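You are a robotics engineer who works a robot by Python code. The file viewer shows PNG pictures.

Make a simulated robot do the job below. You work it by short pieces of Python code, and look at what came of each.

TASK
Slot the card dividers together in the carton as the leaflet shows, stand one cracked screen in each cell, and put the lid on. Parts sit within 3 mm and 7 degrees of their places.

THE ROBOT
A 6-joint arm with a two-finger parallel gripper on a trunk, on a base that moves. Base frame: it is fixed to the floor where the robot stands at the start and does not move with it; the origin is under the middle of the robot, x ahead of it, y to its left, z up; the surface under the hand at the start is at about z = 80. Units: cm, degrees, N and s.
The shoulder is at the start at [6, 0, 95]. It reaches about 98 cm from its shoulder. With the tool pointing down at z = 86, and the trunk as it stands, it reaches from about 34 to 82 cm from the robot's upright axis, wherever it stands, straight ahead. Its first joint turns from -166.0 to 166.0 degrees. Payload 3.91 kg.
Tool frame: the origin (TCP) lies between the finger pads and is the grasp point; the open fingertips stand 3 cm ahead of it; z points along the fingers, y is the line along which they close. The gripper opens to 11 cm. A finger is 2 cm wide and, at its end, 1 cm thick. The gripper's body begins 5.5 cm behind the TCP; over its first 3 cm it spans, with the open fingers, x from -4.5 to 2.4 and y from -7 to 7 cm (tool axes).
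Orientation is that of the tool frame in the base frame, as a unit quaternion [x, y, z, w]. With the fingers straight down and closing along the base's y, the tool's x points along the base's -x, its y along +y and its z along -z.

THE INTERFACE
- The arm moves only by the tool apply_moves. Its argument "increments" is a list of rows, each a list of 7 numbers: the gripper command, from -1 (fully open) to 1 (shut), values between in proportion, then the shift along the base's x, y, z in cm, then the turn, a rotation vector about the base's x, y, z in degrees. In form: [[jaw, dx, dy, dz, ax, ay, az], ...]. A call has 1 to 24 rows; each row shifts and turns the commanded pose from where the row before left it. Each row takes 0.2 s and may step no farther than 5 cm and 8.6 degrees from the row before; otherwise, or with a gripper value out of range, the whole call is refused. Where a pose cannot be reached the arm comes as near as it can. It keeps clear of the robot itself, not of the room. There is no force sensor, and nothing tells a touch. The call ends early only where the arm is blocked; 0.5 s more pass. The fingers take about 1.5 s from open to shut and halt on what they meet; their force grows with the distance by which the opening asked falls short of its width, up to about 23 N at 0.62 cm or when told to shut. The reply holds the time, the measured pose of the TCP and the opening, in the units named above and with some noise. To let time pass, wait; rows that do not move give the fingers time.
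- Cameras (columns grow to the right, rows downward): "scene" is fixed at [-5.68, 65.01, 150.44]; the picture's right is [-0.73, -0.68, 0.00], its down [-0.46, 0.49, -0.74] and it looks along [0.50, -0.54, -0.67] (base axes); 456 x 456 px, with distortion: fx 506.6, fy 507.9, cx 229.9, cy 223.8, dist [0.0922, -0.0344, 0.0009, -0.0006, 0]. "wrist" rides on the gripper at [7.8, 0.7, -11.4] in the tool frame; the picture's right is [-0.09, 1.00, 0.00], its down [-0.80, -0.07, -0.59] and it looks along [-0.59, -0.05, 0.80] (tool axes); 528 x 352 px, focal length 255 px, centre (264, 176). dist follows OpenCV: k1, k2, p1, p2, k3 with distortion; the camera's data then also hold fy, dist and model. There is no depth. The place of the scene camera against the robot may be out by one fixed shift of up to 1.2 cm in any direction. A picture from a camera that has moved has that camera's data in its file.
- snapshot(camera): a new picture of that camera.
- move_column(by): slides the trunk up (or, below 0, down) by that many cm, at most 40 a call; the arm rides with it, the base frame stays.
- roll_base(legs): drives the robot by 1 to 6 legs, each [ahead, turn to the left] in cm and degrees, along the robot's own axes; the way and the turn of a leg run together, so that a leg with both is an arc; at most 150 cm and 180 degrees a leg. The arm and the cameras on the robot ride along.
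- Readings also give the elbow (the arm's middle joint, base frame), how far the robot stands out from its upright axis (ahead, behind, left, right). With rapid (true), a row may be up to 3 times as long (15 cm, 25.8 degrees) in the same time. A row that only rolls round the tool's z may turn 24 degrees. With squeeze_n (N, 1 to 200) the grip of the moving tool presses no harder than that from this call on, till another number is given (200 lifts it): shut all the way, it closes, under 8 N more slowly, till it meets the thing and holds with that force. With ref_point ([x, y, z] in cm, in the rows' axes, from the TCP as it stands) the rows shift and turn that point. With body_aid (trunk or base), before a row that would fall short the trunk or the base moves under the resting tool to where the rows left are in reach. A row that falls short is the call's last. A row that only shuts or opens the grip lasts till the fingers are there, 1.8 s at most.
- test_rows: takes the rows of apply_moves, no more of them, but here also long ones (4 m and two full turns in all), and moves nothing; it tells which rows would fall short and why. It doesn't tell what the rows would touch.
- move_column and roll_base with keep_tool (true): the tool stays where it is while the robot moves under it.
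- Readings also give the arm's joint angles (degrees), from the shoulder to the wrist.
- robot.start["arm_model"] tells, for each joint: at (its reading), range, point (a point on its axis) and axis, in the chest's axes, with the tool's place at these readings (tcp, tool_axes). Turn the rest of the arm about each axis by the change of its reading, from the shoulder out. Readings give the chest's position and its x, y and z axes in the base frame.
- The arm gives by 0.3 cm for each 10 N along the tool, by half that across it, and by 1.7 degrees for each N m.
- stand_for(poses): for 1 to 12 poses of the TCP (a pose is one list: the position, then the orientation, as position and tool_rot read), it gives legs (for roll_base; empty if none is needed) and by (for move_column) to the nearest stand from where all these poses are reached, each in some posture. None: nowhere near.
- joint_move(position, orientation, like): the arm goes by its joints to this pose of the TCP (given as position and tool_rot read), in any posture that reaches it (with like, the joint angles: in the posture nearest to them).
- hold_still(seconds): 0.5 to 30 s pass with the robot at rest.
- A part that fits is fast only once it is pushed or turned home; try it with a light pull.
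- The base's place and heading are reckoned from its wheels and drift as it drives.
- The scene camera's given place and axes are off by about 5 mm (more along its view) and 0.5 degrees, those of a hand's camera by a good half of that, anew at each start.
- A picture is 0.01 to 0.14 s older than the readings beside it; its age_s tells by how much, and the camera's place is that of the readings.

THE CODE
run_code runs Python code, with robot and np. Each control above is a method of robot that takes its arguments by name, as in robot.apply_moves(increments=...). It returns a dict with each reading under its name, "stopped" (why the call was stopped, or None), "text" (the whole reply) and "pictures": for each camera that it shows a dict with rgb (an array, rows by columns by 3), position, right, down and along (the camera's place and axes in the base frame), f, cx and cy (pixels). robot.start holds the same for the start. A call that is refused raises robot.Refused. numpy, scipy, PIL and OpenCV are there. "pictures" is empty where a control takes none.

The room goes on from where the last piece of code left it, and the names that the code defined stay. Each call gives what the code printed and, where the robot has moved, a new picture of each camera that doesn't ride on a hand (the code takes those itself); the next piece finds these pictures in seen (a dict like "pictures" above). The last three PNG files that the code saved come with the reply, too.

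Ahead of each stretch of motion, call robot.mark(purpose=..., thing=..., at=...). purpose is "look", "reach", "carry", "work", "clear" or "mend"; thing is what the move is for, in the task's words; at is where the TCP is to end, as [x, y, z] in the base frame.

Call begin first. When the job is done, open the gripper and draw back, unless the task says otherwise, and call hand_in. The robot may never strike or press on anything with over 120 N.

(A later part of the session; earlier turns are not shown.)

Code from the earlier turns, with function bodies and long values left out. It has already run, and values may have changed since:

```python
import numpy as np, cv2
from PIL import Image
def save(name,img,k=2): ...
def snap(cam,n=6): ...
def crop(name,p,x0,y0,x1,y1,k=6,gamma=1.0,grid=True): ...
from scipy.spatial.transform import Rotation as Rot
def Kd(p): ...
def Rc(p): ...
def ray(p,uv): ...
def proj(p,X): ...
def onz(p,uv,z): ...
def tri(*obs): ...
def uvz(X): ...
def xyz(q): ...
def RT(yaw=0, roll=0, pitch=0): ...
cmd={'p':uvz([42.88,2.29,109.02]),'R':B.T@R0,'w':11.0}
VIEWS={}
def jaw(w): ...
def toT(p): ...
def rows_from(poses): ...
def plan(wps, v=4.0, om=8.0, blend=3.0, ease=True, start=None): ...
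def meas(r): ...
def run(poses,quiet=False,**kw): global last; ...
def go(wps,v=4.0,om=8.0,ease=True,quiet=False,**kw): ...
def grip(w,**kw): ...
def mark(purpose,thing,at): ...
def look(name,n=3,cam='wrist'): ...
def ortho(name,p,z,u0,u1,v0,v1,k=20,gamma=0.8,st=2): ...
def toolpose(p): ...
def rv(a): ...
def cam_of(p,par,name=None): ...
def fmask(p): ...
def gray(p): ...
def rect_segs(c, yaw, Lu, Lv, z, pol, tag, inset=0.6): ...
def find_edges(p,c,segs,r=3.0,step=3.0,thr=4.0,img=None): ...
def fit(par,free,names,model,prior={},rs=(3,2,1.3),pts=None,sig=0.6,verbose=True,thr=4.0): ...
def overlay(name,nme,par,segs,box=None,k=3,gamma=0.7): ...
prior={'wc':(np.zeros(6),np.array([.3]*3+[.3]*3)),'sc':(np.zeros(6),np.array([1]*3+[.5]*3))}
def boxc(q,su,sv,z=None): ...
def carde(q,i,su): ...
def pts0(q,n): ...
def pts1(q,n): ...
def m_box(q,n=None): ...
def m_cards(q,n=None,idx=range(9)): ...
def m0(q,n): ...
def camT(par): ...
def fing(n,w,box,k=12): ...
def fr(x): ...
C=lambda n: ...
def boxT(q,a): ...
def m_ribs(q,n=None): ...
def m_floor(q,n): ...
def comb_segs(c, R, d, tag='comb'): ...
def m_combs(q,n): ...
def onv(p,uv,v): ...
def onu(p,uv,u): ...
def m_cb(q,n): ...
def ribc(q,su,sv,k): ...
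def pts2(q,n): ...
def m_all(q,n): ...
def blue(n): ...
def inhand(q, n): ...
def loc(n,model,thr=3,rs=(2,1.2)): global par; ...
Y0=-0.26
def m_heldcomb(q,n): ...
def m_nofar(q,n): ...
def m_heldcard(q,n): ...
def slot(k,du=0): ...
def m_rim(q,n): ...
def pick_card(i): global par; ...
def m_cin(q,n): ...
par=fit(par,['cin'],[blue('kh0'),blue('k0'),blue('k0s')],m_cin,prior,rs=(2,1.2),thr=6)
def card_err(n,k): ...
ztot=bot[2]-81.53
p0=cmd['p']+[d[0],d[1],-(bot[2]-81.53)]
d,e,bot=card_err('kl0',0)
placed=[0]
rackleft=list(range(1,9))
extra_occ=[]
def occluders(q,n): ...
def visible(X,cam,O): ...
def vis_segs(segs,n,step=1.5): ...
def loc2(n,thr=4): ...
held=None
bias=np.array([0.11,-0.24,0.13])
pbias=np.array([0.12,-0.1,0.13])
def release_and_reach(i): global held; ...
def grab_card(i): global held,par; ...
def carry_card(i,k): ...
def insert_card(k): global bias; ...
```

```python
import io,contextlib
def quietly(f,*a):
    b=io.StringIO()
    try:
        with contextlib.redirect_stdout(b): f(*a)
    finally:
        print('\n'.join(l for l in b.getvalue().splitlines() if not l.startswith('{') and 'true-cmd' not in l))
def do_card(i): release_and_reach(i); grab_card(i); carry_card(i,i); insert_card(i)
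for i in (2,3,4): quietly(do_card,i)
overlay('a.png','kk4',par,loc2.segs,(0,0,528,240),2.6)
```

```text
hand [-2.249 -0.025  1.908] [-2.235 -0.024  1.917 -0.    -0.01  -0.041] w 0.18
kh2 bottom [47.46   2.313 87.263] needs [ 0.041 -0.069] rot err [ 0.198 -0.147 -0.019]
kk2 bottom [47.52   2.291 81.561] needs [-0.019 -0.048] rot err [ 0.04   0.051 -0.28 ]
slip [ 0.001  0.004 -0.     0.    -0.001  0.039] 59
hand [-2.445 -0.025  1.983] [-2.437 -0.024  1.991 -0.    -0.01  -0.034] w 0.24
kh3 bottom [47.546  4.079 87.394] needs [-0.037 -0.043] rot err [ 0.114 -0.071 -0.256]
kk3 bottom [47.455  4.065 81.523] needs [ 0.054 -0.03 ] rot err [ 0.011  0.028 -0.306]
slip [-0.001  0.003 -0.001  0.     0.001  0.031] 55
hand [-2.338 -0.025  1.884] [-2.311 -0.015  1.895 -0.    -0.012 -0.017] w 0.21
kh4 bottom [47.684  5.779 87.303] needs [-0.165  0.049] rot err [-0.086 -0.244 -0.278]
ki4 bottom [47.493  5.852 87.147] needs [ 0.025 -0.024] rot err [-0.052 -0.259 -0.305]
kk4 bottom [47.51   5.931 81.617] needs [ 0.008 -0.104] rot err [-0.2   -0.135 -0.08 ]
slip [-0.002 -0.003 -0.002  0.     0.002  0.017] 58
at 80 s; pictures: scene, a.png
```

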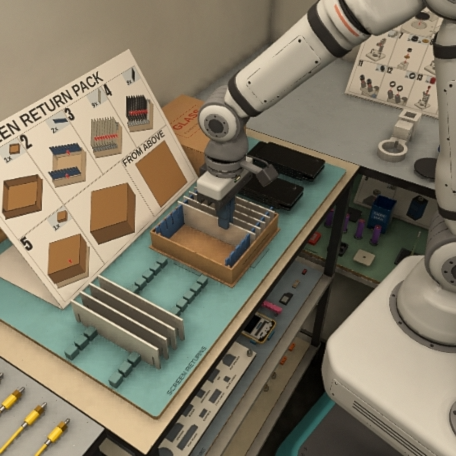

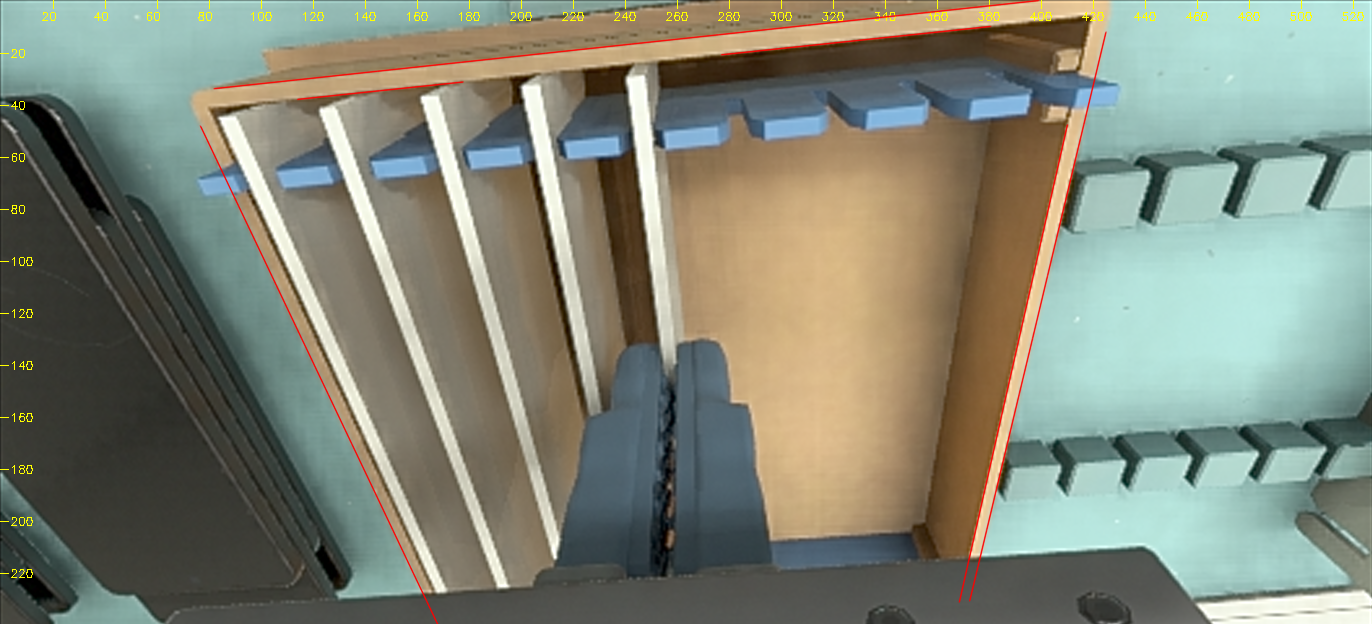

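```python
par['pc']=np.array([[*slot(k)[:2],par['box'][2]] for k in range(9)]); par['pcz']=np.array([86.9])
prior['pc']=(par['pc'].copy(),np.array([[.08,.1,.3]]*9))
def m_placed(q,n=None,idx=None):
    s=[]
    for k in (placed if idx is None else idx):
        c=q['pc'][k]; s+=[a for a in rect_segs(c,c[2],q['cardd'][0],0.33,q['pcz'][0],1,'pc%d'%k,0.1) if not a[0].endswith('far')]
    return s
def upd_placed(n,idx):
    global par
    old=par['pc'].copy(); pr=dict(prior); pr['pc']=(old,np.array([[.08,.1,.3]]*9))
    par=fit(par,['pc'],[n],lambda q,_:m_placed(q,idx=idx),pr,rs=(2.5,1.2),thr=6)
    print('cards off nominal',np.round(par['pc']-prior['pc'][0],2)[idx].tolist())
upd_placed('kk4',[0,1,2,3]); known=[0,1,2,3]
def loc2(n,thr=4):
    par['d_'+n]=np.zeros(6)
    segs=vis_segs([s for s in m_box(par) if not s[0].endswith('far')]+m_cards(par,idx=rackleft)+m_placed(par,idx=known),n)
    loc2.segs=segs
    return loc(n,lambda q,_:segs,thr=thr,rs=(3.5,2,1.2))
for i in (5,6,7,8):
    quietly(do_card,i); quietly(upd_placed,'kk%d'%i,[i-1]); known.append(i-1)
overlay('a.png','kk8',par,loc2.segs,(0,0,528,240),2.6)
```

```text
{'kk4': (246, 0.08)}
cards off nominal [[-0.05, 0.0, 0.03], [-0.03, 0.03, -0.02], [-0.06, 0.07, -0.15], [-0.09, 0.06, -0.15]]
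hand [-2.267 -0.025  1.922] [-2.346 -0.015  1.931 -0.    -0.01  -0.019] w 0.23
kh5 bottom [47.535  7.666 87.308] needs [-0.009 -0.046] rot err [-0.046 -0.186 -0.049]
kk5 bottom [47.521  7.645 81.486] needs [ 0.006 -0.025] rot err [-0.879  0.056 -0.167]
slip [ 0.    -0.005 -0.002  0.     0.002  0.022] 57
cards off nominal [[-0.07, 0.05, -0.1]]
hand [-2.284 -0.025  2.154] [-2.322 -0.018  2.162 -0.    -0.009 -0.024] w 0.18
kh6 bottom [47.582  9.498 87.218] needs [-0.047 -0.087] rot err [-0.765 -0.035 -0.103]
Traceback (most recent call last):
  File "code39", line 21, in <module>
    quietly(do_card,i); quietly(upd_placed,'kk%d'%i,[i-1]); known.append(i-1)
    ~~~~~~~^^^^^^^^^^^
  File "code38", line 6, in quietly
    with contextlib.redirect_stdout(b): f(*a)
                                        ~^^^^
  File "code38", line 9, in do_card
    def do_card(i): release_and_reach(i); grab_card(i); carry_card(i,i); insert_card(i)
                                                                         ~~~~~~~~~~~^^^
  File "code37", line 56, in insert_card
    assert np.abs(d[:2]).max()<0.17 and np.abs(e).max()<0.5
           ^^^^^^^^^^^^^^^^^^^^^^^^^^^^^^^^^^^^^^^^^^^^^^^^
AssertionError
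at 96 s; pictures: scene
```

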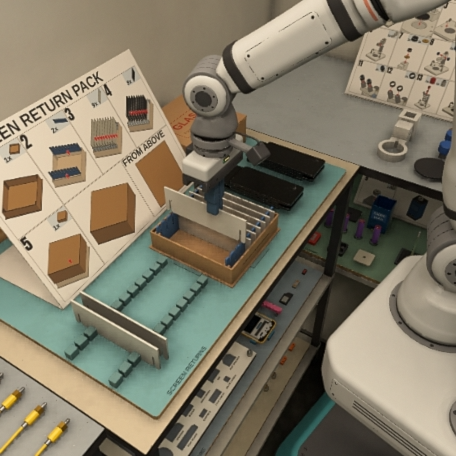

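```python
print(last['text'])
for n in ['kh5','kk5','kp6','kh6']:
    p=VIEWS[n]; print(n,Rot.from_matrix(p['meas'][1]@p['cmd']['R'].T).as_rotvec(degrees=True),p['meas'][0]-p['cmd']['p'],par['d_'+n])
overlay('a.png','kh6',par,loc2.segs,(0,0,528,240),2.6)
```

```text
time: 95.6
position: [42.45, 17.97, 94.71]
tool_rot: [-0.094, 0.996, -0.001, 0.0]
width: 0.18
joint angles: [-26.3, 7.1, 0.0, 119.3, 0.0, 53.6, 15.5]
elbow: [13.81, 3.87, 134.06]
joints allow a turn about the tool's z of: [150.0, -180.0]
trunk travel left (down, up): [-37.5, 23.5]
robot x, y, heading: [0.02, 0.14, 0.3]
stands out: [48.2, 26.0, 26.3, 26.3]
chest position: [0.01, -0.01, 94.95]
chest axes: [[1.0, 0.0, -0.0001], [0.0, 1.0, -0.0001], [0.0001, 0.0001, 1.0]]
kh5 [-0.125 -0.103 -0.158] [ 0.102 -0.05   0.026] [ 0.039 -0.048  0.077  0.078 -0.044  0.088]
kk5 [-0.114  0.011 -0.158] [ 0.16  -0.064  0.315] [ 0.027  0.114 -0.084 -0.758  0.05  -0.096]
kp6 [-0.114  0.011 -0.057] [ 0.227 -0.107  0.31 ] [-0.026  0.071 -0.002  0.037 -0.     0.045]
kh6 [-0.114  0.011 -0.044] [ 0.015 -0.137  0.015] [ 0.131  0.199  0.    -0.691  0.004 -0.07 ]
at 96 s; pictures: a.png
```

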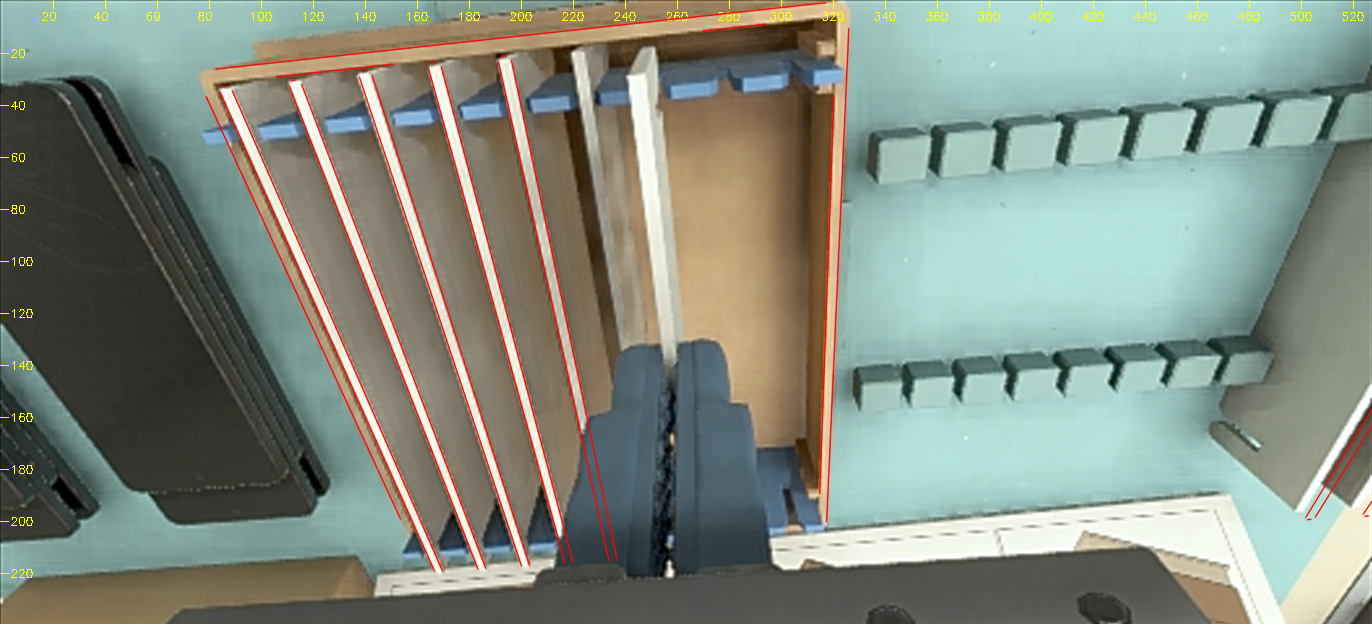

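```python
pl={'kk3':[0,1,2],'kh4':[0,1,2,3],'kk4':[0,1,2,3],'kh5':[0,1,2,3,4],'kk5':[0,1,2,3,4],'kh6':[0,1,2,3,4,5]}
SG={}
for n in pl:
    par['d_'+n][3:]=0; par['d_'+n][1]=min(par['d_'+n][1],0)
    SG[n]=vis_segs([s for s in m_box(par) if not s[0].endswith('far')],n)+(m_cards(par,idx=[int(n[2])+1]))
def m_j(q,n): return SG[n]+m_placed(q,idx=pl[n])
fr_=['pc','pcz']+['d_'+n for n in pl]
par['pc']=prior['pc'][0].copy()
par=fit(par,fr_,list(pl),m_j,prior,rs=(3,2,1.2),thr=4)
print(par['pc']-prior['pc'][0],par['pcz'])
for n in pl: print(n,par['d_'+n])
card_err('kh6',6); card_err('kk5',5)
overlay('a.png','kh6',par,m_j(par,'kh6'),(0,0,528,240),2.6)
```

```text
{'kk3': (466, 0.09), 'kh4': (595, 0.14), 'kk4': (502, 0.12), 'kh5': (715, 0.13), 'kk5': (597, 0.18), 'kh6': (776, 0.18)}
[[-0.045  0.023 -0.008]
 [-0.031  0.021 -0.085]
 [-0.059  0.041 -0.219]
 [-0.06   0.042 -0.133]
 [-0.065  0.029 -0.019]
 [-0.042  0.059  0.033]
 [ 0.     0.     0.   ]
 [ 0.     0.     0.   ]
 [ 0.     0.     0.   ]] [86.968]
kk3 [-0.097 -0.033  0.041  0.086 -0.008 -0.198]
kh4 [-0.021 -0.002 -0.024  0.127  0.026 -0.186]
kk4 [ 0.019 -0.048  0.066  0.209 -0.001  0.004]
kh5 [ 0.047 -0.098  0.082  0.211  0.01   0.078]
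kk5 [ 0.021  0.056 -0.039 -0.354 -0.009 -0.077]
kh6 [ 0.09   0.06   0.124  0.066 -0.205 -0.006]
kh6 bottom [47.569  9.461 87.349] needs [-0.034 -0.049] rot err [-0.008 -0.243 -0.039]
kk5 bottom [47.498  7.635 81.301] needs [ 0.029 -0.016] rot err [-0.475 -0.002 -0.143]
at 96 s; pictures: a.png
```

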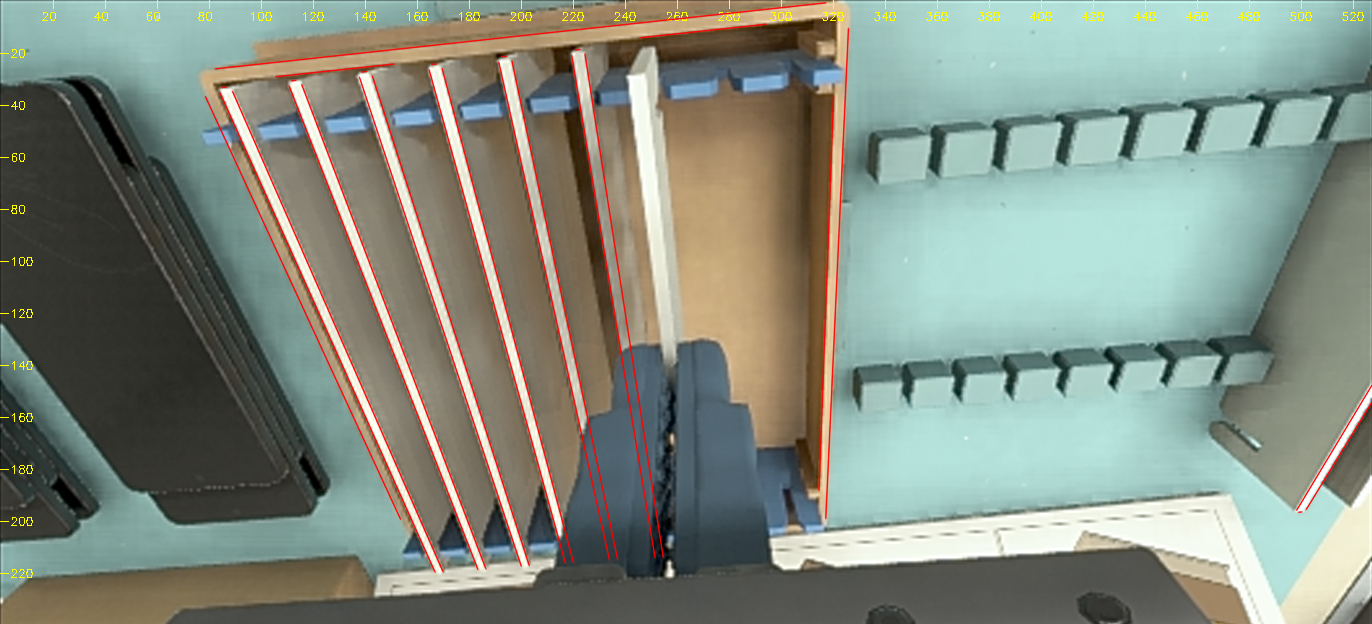

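```python
known=[0,1,2,3,4,5]
def loc(n,model,thr=3,rs=(2,1.2)):
    global par
    par['d_'+n]=np.zeros(6)
    par=fit(par,['d_'+n],[n],model,{'d_'+n:(np.zeros(6),np.array([.07,.07,.03,.025,.03,.06]))},rs=rs,thr=thr)
    P,R=C(n)['tool']; c=VIEWS[n]['cmd']; print(n,'true-cmd',P-c['p'],Rot.from_matrix(R@c['R'].T).as_rotvec(degrees=True),'delta',par['d_'+n]); return P,R
quietly(insert_card,6)
for i in (7,8): quietly(do_card,i)
overlay('a.png','kk8',par,loc2.segs,(0,0,528,240),2.6)
```

```text
kh6 bottom [47.576  9.463 87.341] needs [-0.04  -0.052] rot err [-0.054 -0.094 -0.073]
kk6 bottom [47.536  9.391 81.399] needs [-0.001  0.021] rot err [-0.153 -0.139 -0.113]
slip [-0.004 -0.007 -0.002  0.     0.002  0.018] 57
hand [-2.32  -0.025  1.995] [-2.39  -0.007  2.004 -0.    -0.01  -0.001] w 0.2
kh7 bottom [47.634 11.167 87.453] needs [-0.09   0.036] rot err [-0.153 -0.153 -0.175]
kk7 bottom [47.605 11.246 81.556] needs [-0.062 -0.043] rot err [-0.017 -0.123 -0.044]
slip [-0.    -0.009 -0.001  0.     0.001 -0.012] 55
hand [-2.257 -0.025  1.975] [-2.271 -0.017  1.984 -0.    -0.011 -0.017] w 0.21
kh8 bottom [47.508 13.065 87.13 ] needs [ 0.045 -0.07 ] rot err [-0.076 -0.013 -0.132]
kk8 bottom [47.626 13.058 81.558] needs [-0.074 -0.063] rot err [ 0.003 -0.076 -0.095]
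slip [ 0.     0.    -0.002  0.     0.003  0.008] 59
at 116 s; pictures: scene, a.png
```

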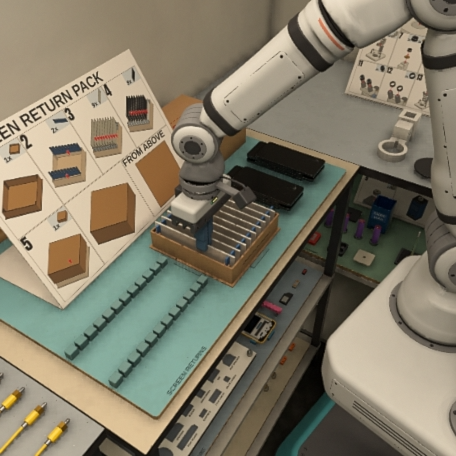

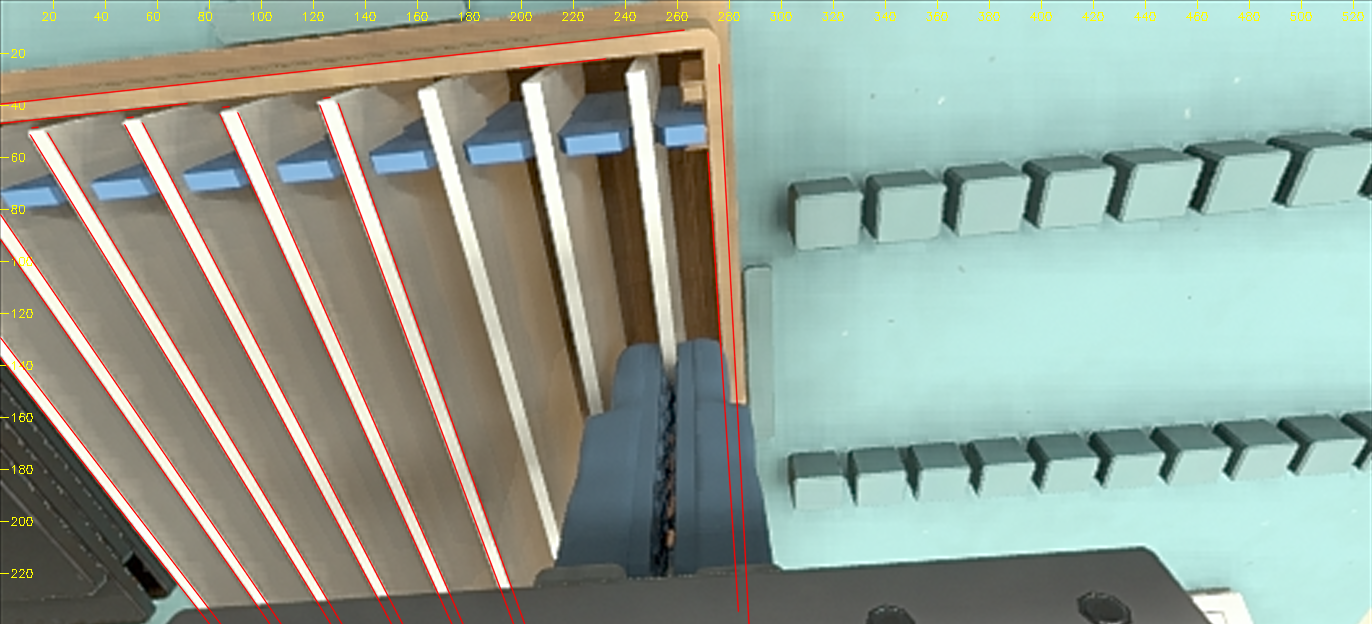

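```python
crop('a.png',VIEWS['kk1'],0,10,200,240,5,0.45)
crop('b.png',VIEWS['kh0'],0,0,230,240,5,0.45)
look('s9',6,'scene'); crop('c.png',VIEWS['s9'],55,245,220,400,8,0.7)
```

```text
at 116 s; pictures: a.png, b.png, c.png
```

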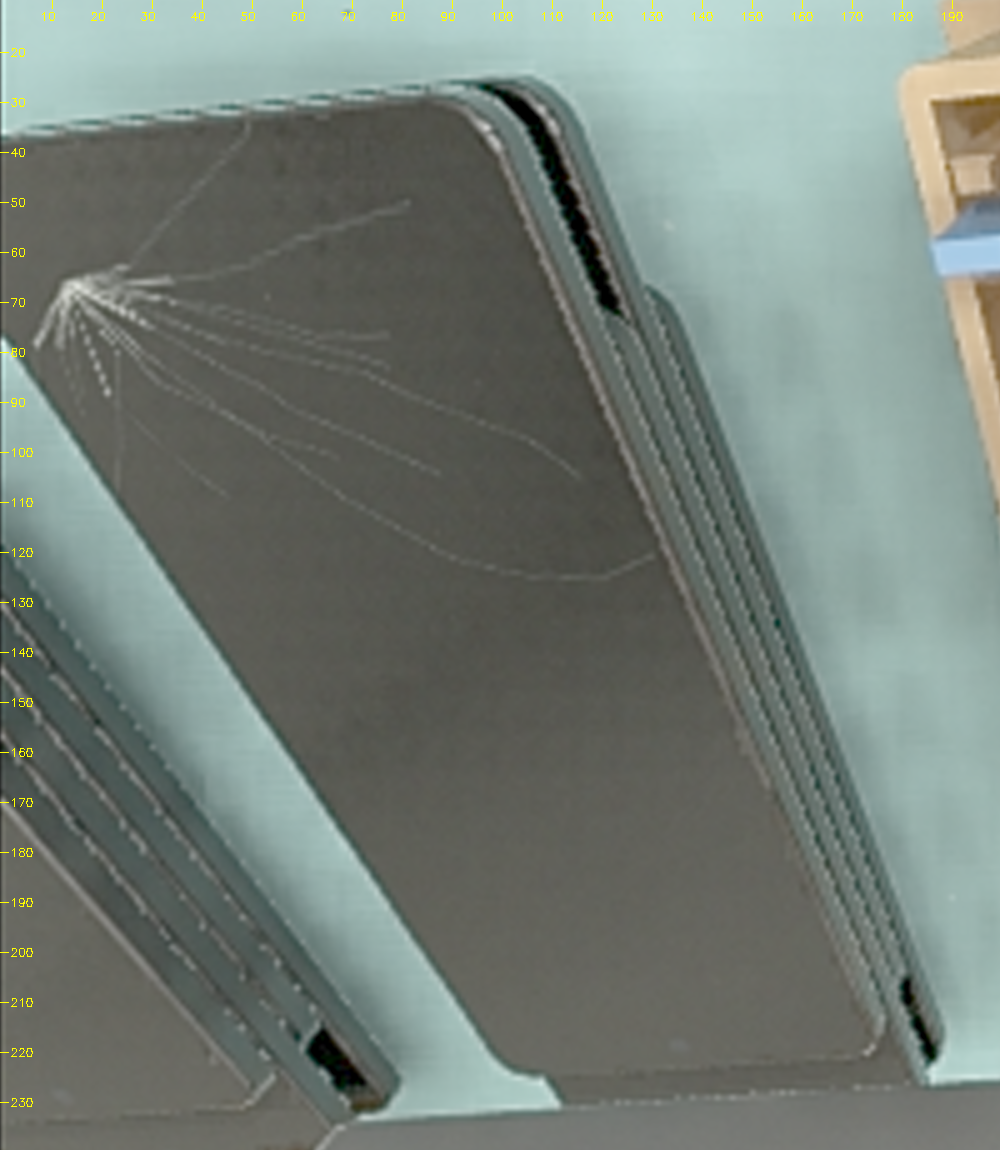

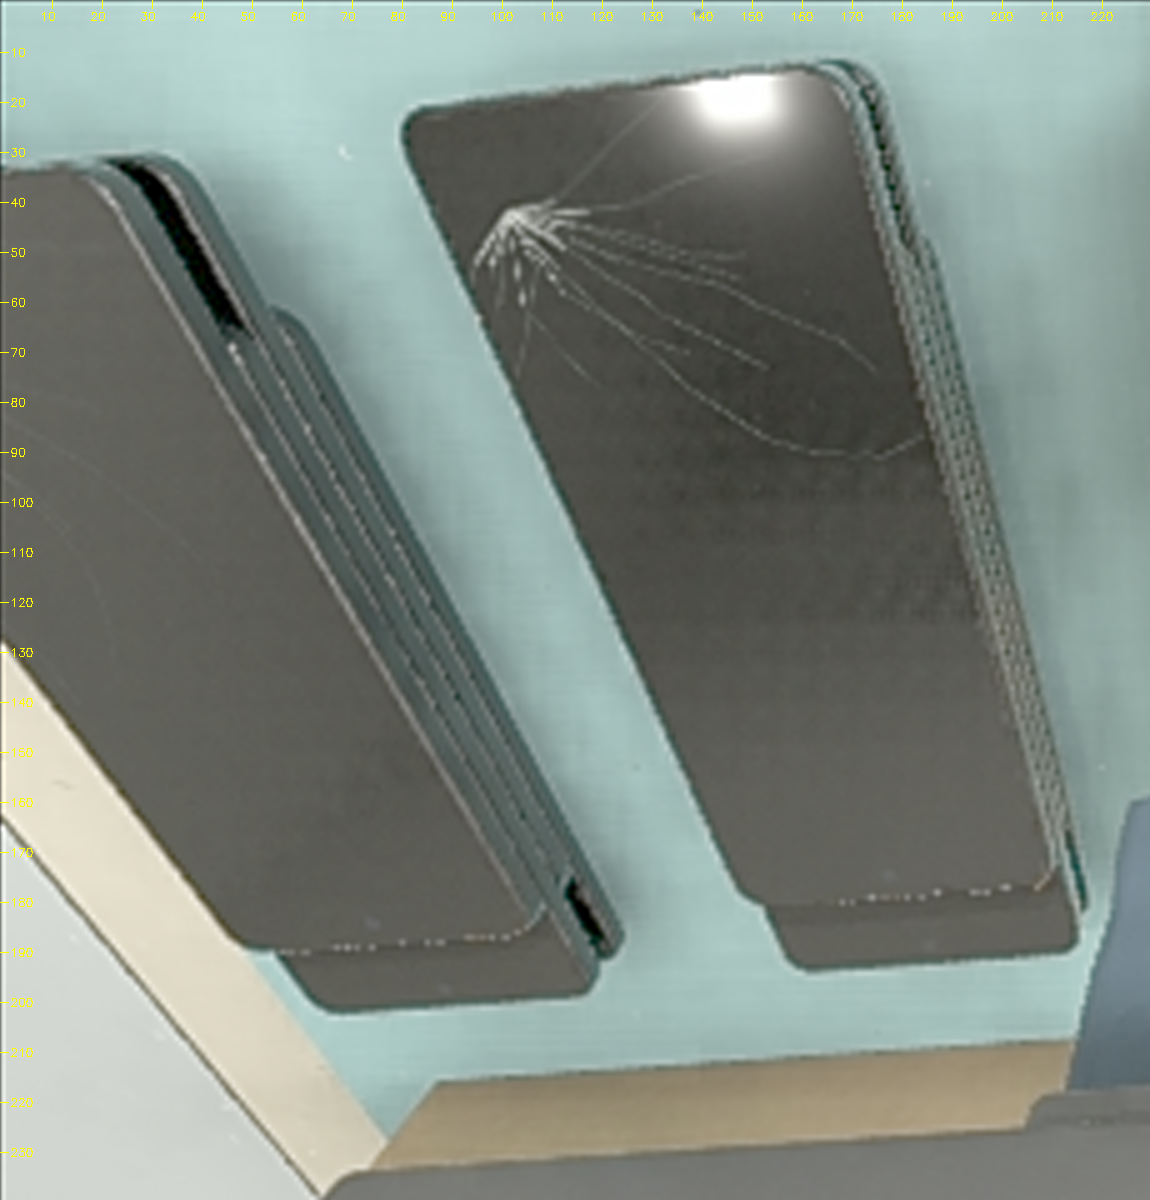

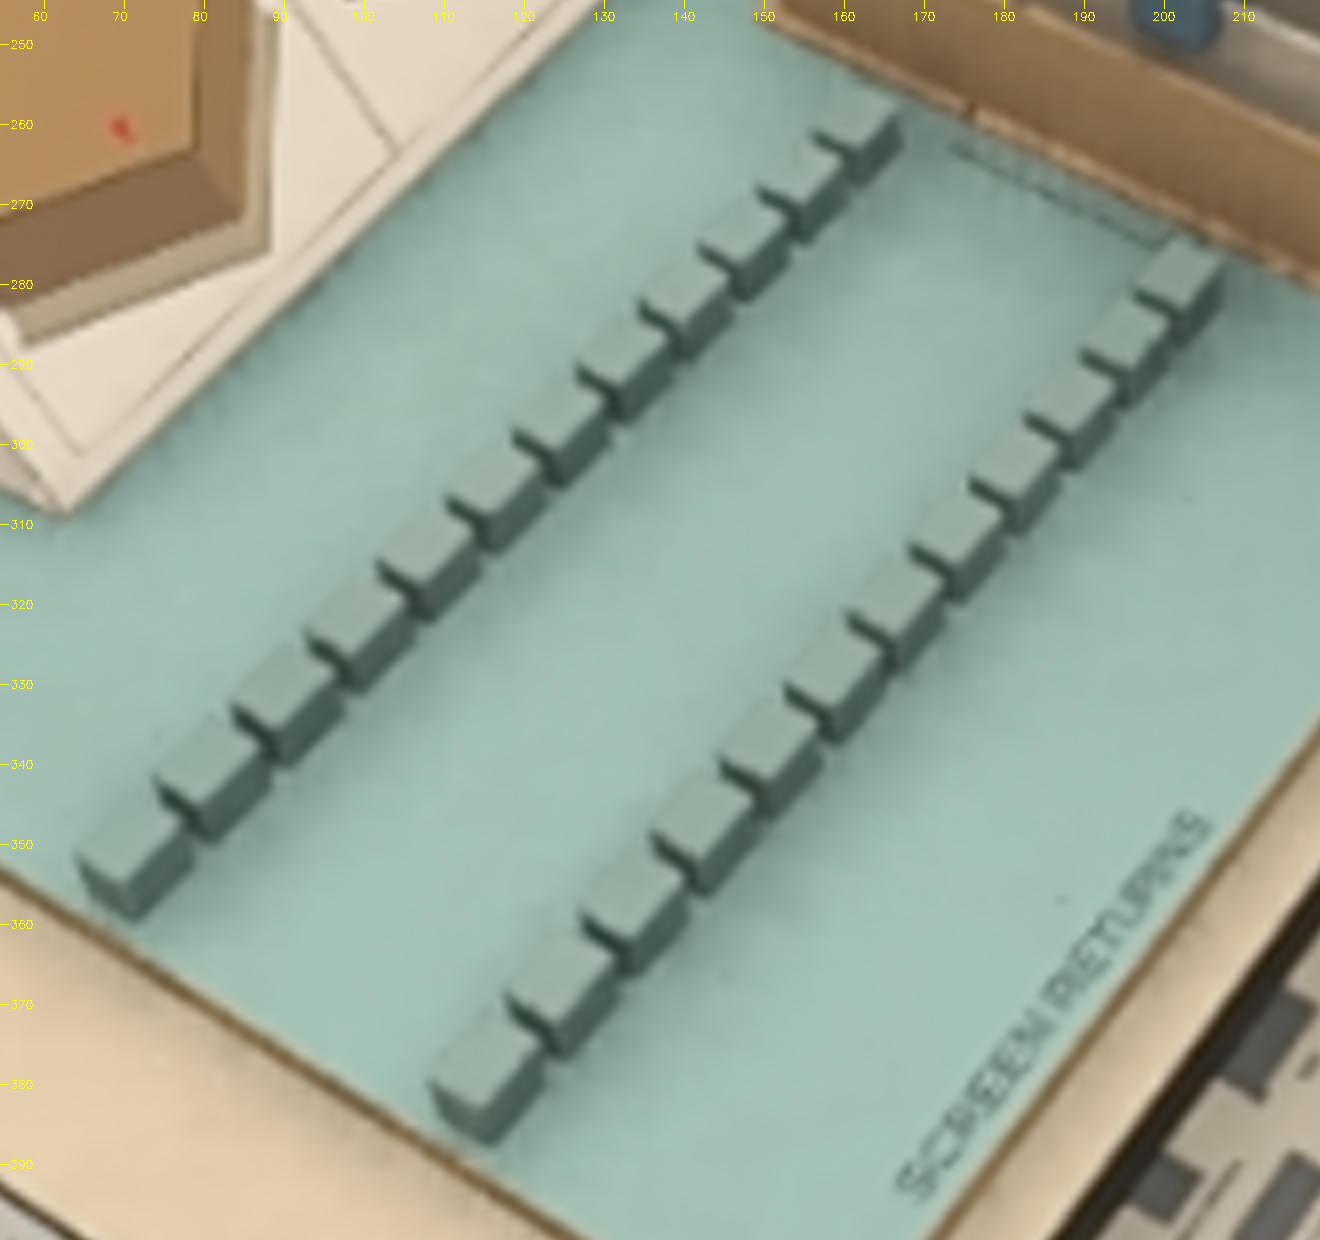

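```python
par['scd']=np.array([14.5,6.6,0.72]); par['mat']=np.array([81.23]); par['stk']=np.array([[45.6,48.4,-10.7,-.25],[45.6,48.4,-22.5,-.25]])
def m_stacks(q,n):
    L,W,t=q['scd']; z0=q['mat'][0]; s=[]; cam=cam_of(VIEWS[n],par,n)['position']
    for j,(un,uf,v,yw) in enumerate(q['stk']):
        R=rv([0,0,yw]); T=lambda u,a,b,z: np.array([u,v,z])+R@[a,b,0]
        s.append(('topright',T(un,-L/2+1,-W/2,z0+4*t),T(un,L/2-1,-W/2,z0+4*t),R@[0,-1,0]))
        s.append(('2far',T(uf,L/2,-W/2+1,z0+3*t),T(uf,L/2,W/2-1,z0+3*t),R@[1,0,0]))
        if not(n=='s0' and j==1) or True: s.append(('botleft',T(uf,-L/2+1,W/2,z0),T(uf,L/2-1,W/2,z0),R@[0,1,0]))
        if n!='s0': s.append(('3near',T(un,-L/2,-W/2+2,z0+t),T(un,-L/2,W/2-1,z0+t),R@[-1,0,0])) if cam[0]<37 else s.append(('1near',T(un,-L/2,-W/2+1,z0+3.5*t),T(un,-L/2,W/2-1,z0+3.5*t),R@[-1,0,0]))
    return s
def p_st(q,n):
    L,W,t=q['scd']; z0=q['mat'][0]; out=[]
    if n=='kh0':
        for j,uv in[(0,(176,179.5)),(1,(85,188.3))]: 
            out.append((np.array([q['stk'][j][0]+L/2,q['stk'][j][2]+0.2*j-0.5*(1-j)+0.3*j,z0+4*t]),uv))
    return out
nn=['s0','w0','w1','kh0','kk1','kh6']
prior['stk']=(par['stk'].copy(),np.array([[1,1,1,.5]]*2))
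print(onz(C('kh0'),(180,179),84.1),onz(C('kh0'),(120,18),84.1),onz(C('kh0'),(110,90),84.1),onz(C('kh0'),(186,88),84.1),onz(C('kh0'),(185,191.7),83.4))
print(onz(C('kh0'),(80,188.7),84.1),onz(C('kh0'),(10,33),84.1),onz(C('kh0'),(20,157),84.1),onz(C('kh0'),(70,121),84.1),onz(C('kh0'),(90,200.3),83.4))
```

```text
[ 53.011 -11.018  84.1  ] [ 38.259 -11.168  84.1  ] [ 43.21  -14.229  84.1  ] [43.654 -7.756 84.1  ] [ 55.339 -11.304  83.4  ]
[ 53.277 -22.34   84.1  ] [ 38.408 -19.797  84.1  ] [ 48.795 -26.219  84.1  ] [ 45.578 -19.133  84.1  ] [ 55.568 -22.776  83.4  ]
at 116 s; pictures: none, as the robot has not moved
```

```python
par['scd']=np.array([14.7,6.55,0.72]); par['stk']=np.array([[45.6,48.0,-11.0,-.25],[45.8,48.2,-22.7,-.25]])
prior['stk']=(par['stk'].copy(),np.array([[1,1,1,.5]]*2))
par=fit(par,['scd','mat','stk'],nn,m_stacks,prior,rs=(4,2,1.2),thr=10); print(par['scd'],par['mat'],par['stk'],fit.sd['scd'],fit.sd['mat'])
t=par['scd'][2]; print('top far edge',onz(C('kh0'),(180,179),par['mat'][0]+4*t),onz(C('kk1'),(160,221.6),par['mat'][0]+4*t), 'top left edge', onz(C('kk1'),(130.5,112),par['mat'][0]+4*t))
overlay('a.png','kh0',par,m_stacks(par,'kh0'),(0,0,230,240),5,0.5)
# rack blocks
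par['rack']=np.array([47.6,17.1,2.046,4.45,1.3,1.55,82.7])
def m_rack(q,n):
    r=q['rack']; s=[]
    for k in range(12):
        for su in(-1,1):
            c=np.array([r[0],r[1],0])+rv([0,0,-.25])@[su*r[3],k*r[2],0]
            e=rect_segs(c,-.25,r[4],r[5],r[6],1,'rk',0.25)
            s+=[a for a in e if a[0]=='rknear' or (n=='s9' and a[0]=='rkleft') or (n!='s9' and a[0]=='rkright')]
            if n=='s9': s.append(('rb',np.array([c[0]-r[4]/2,c[1]-.5,q['mat2'][0]]),np.array([c[0]-r[4]/2,c[1]+.5,q['mat2'][0]]),np.array([0,0,-1.])))
    return s
par['mat2']=np.array([81.23]); prior['rack']=(par['rack'].copy(),np.array([1,1,.01,1,.1,.1,1]))
par=fit(par,['rack','mat2'],['s9','kk8','kh6','kk4'],m_rack,prior,rs=(4,2,1.2),thr=6); print(par['rack'],par['mat2'],fit.sd['rack'])
overlay('b.png','kk8',par,m_rack(par,'kk8'),(280,30,528,220),5,0.7)
crop('c.png',VIEWS['s0'],150,85,260,190,10,0.7)
```

```text
{'s0': (79, 0.58), 'w0': (128, 0.1), 'w1': (139, 0.39), 'kh0': (201, 0.1), 'kk1': (151, 0.38), 'kh6': (106, 0.23)}
[14.146  6.666  0.611] [82.093] [[ 45.253  47.978 -10.848  -0.248]
 [ 45.675  48.168 -22.151  -0.246]] [0.998 0.019 0.006] [0.018]
top far edge [ 52.701 -10.809  84.538] [52.693 -8.971 84.538] top left edge [42.862 -7.499 84.538]
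{'s9': (86, 0.13), 'kk8': (103, 0.4), 'kh6': (88, 0.33), 'kk4': (59, 0.28)}
[47.583 17.055  2.062  4.528  1.3    1.437 82.606] [81.282] [0.052 0.017 0.003 0.008 0.1   0.042 0.026]
at 116 s; pictures: a.png, b.png, c.png
```

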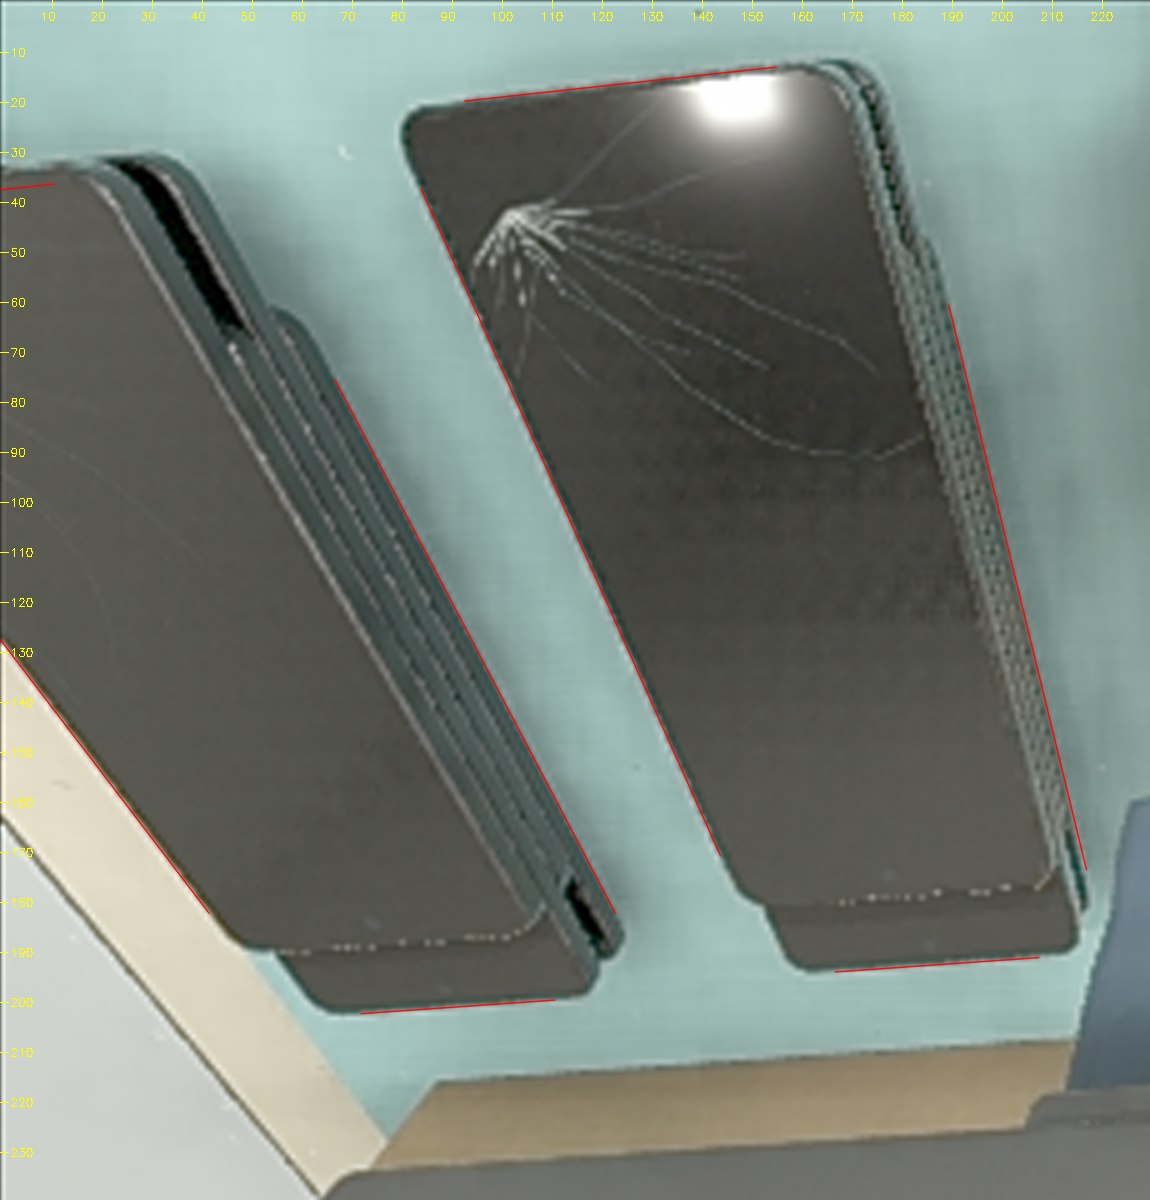

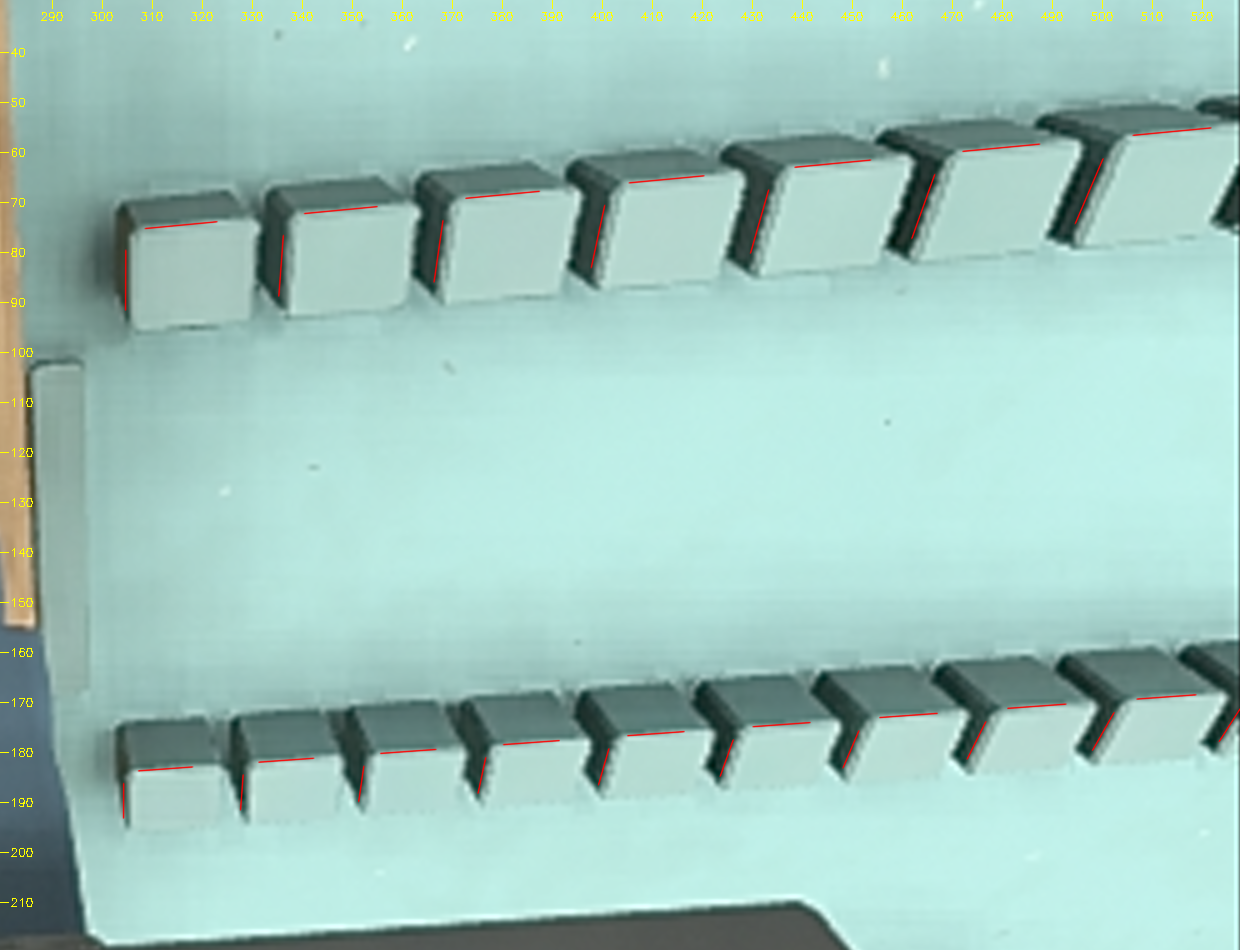

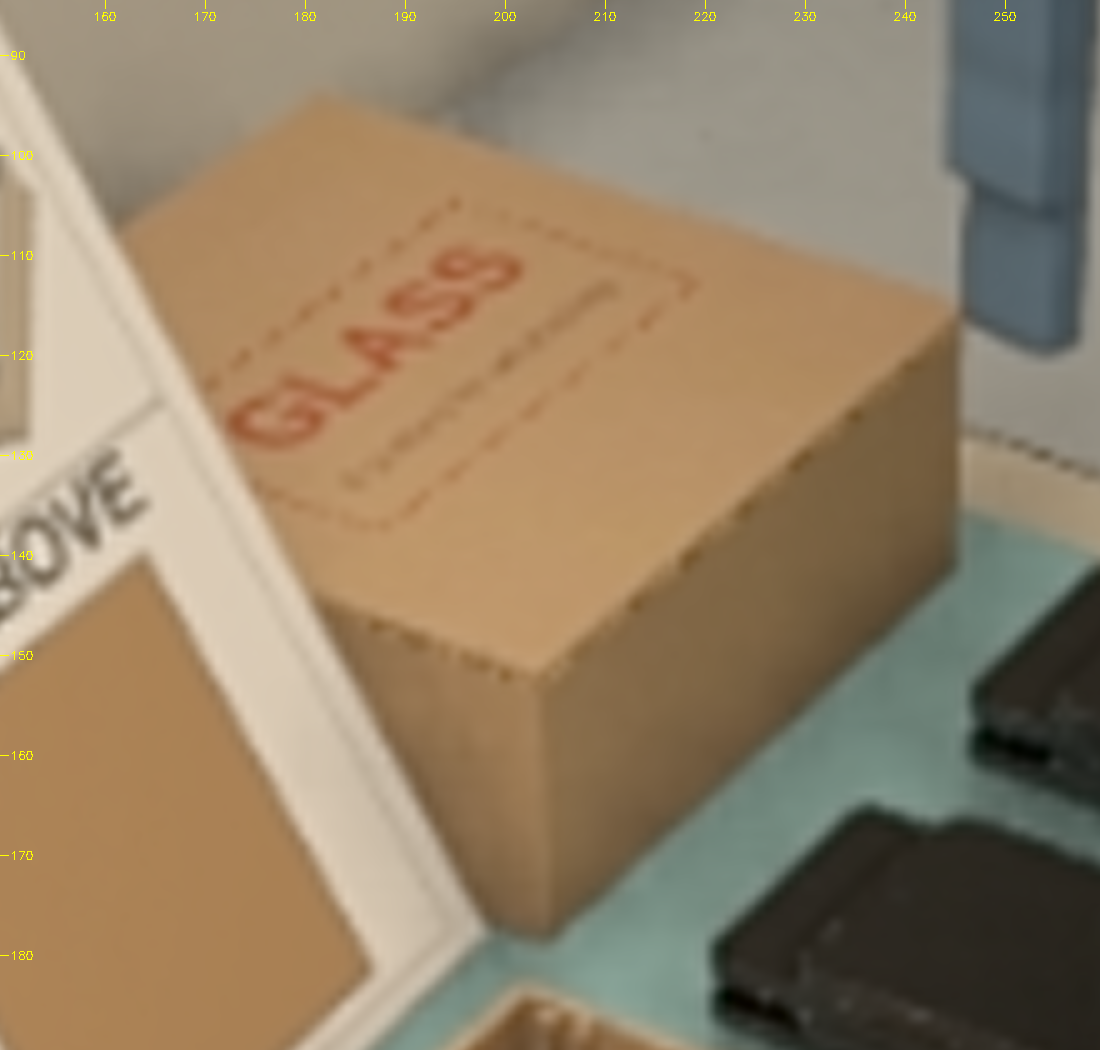

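```python
def plane_view(n,O,ex,ey,w,h,k=40,gamma=0.5,ticks=True,lab=None):
    p=C(n); xs=(np.arange(int(w*k))+.5)/k; ys=h-(np.arange(int(h*k))+.5)/k
    XX,YY=np.meshgrid(xs,ys); X=np.array(O,float)+XX.reshape(-1,1)*np.array(ex)+YY.reshape(-1,1)*np.array(ey)
    q=proj(p,X).reshape(XX.shape+(2,)).astype(np.float32)
    o=cv2.remap((255*(np.clip(p['rgb'],0,255)/255.)**gamma).astype(np.float32),q[...,0],q[...,1],cv2.INTER_CUBIC); o=np.clip(o,0,255).astype(np.uint8).copy()
    a=np.array(O)@np.array(ex); b=np.array(O)@np.array(ey)
    for x in range(int(np.ceil(a)),int(a+w)+1): X_=int((x-a)*k); cv2.line(o,(X_,0),(X_,8),(255,255,0),1); cv2.putText(o,str(x),(X_-8,20),0,0.38,(255,255,0),1)
    for y in range(int(np.ceil(b)),int(b+h)+1): Y=int((h-(y-b))*k); cv2.line(o,(0,Y),(12,Y),(255,255,0),1); cv2.putText(o,str(y),(14,Y+4),0,0.38,(255,255,0),1)
    return o
Image.fromarray(np.vstack([plane_view(n,[37,-7.52,80.5],[1,0,0],[0,0,1],20,4.6,60) for n in['kk1','kk3','kk4','s0']])).save('a.png')
Image.fromarray(np.vstack([plane_view(n,[37,-18.85,80.5],[1,0,0],[0,0,1],20,4.6,60) for n in['kh0','h2','w1','s0']])).save('b.png')
```

```text
at 116 s; pictures: a.png, b.png
```

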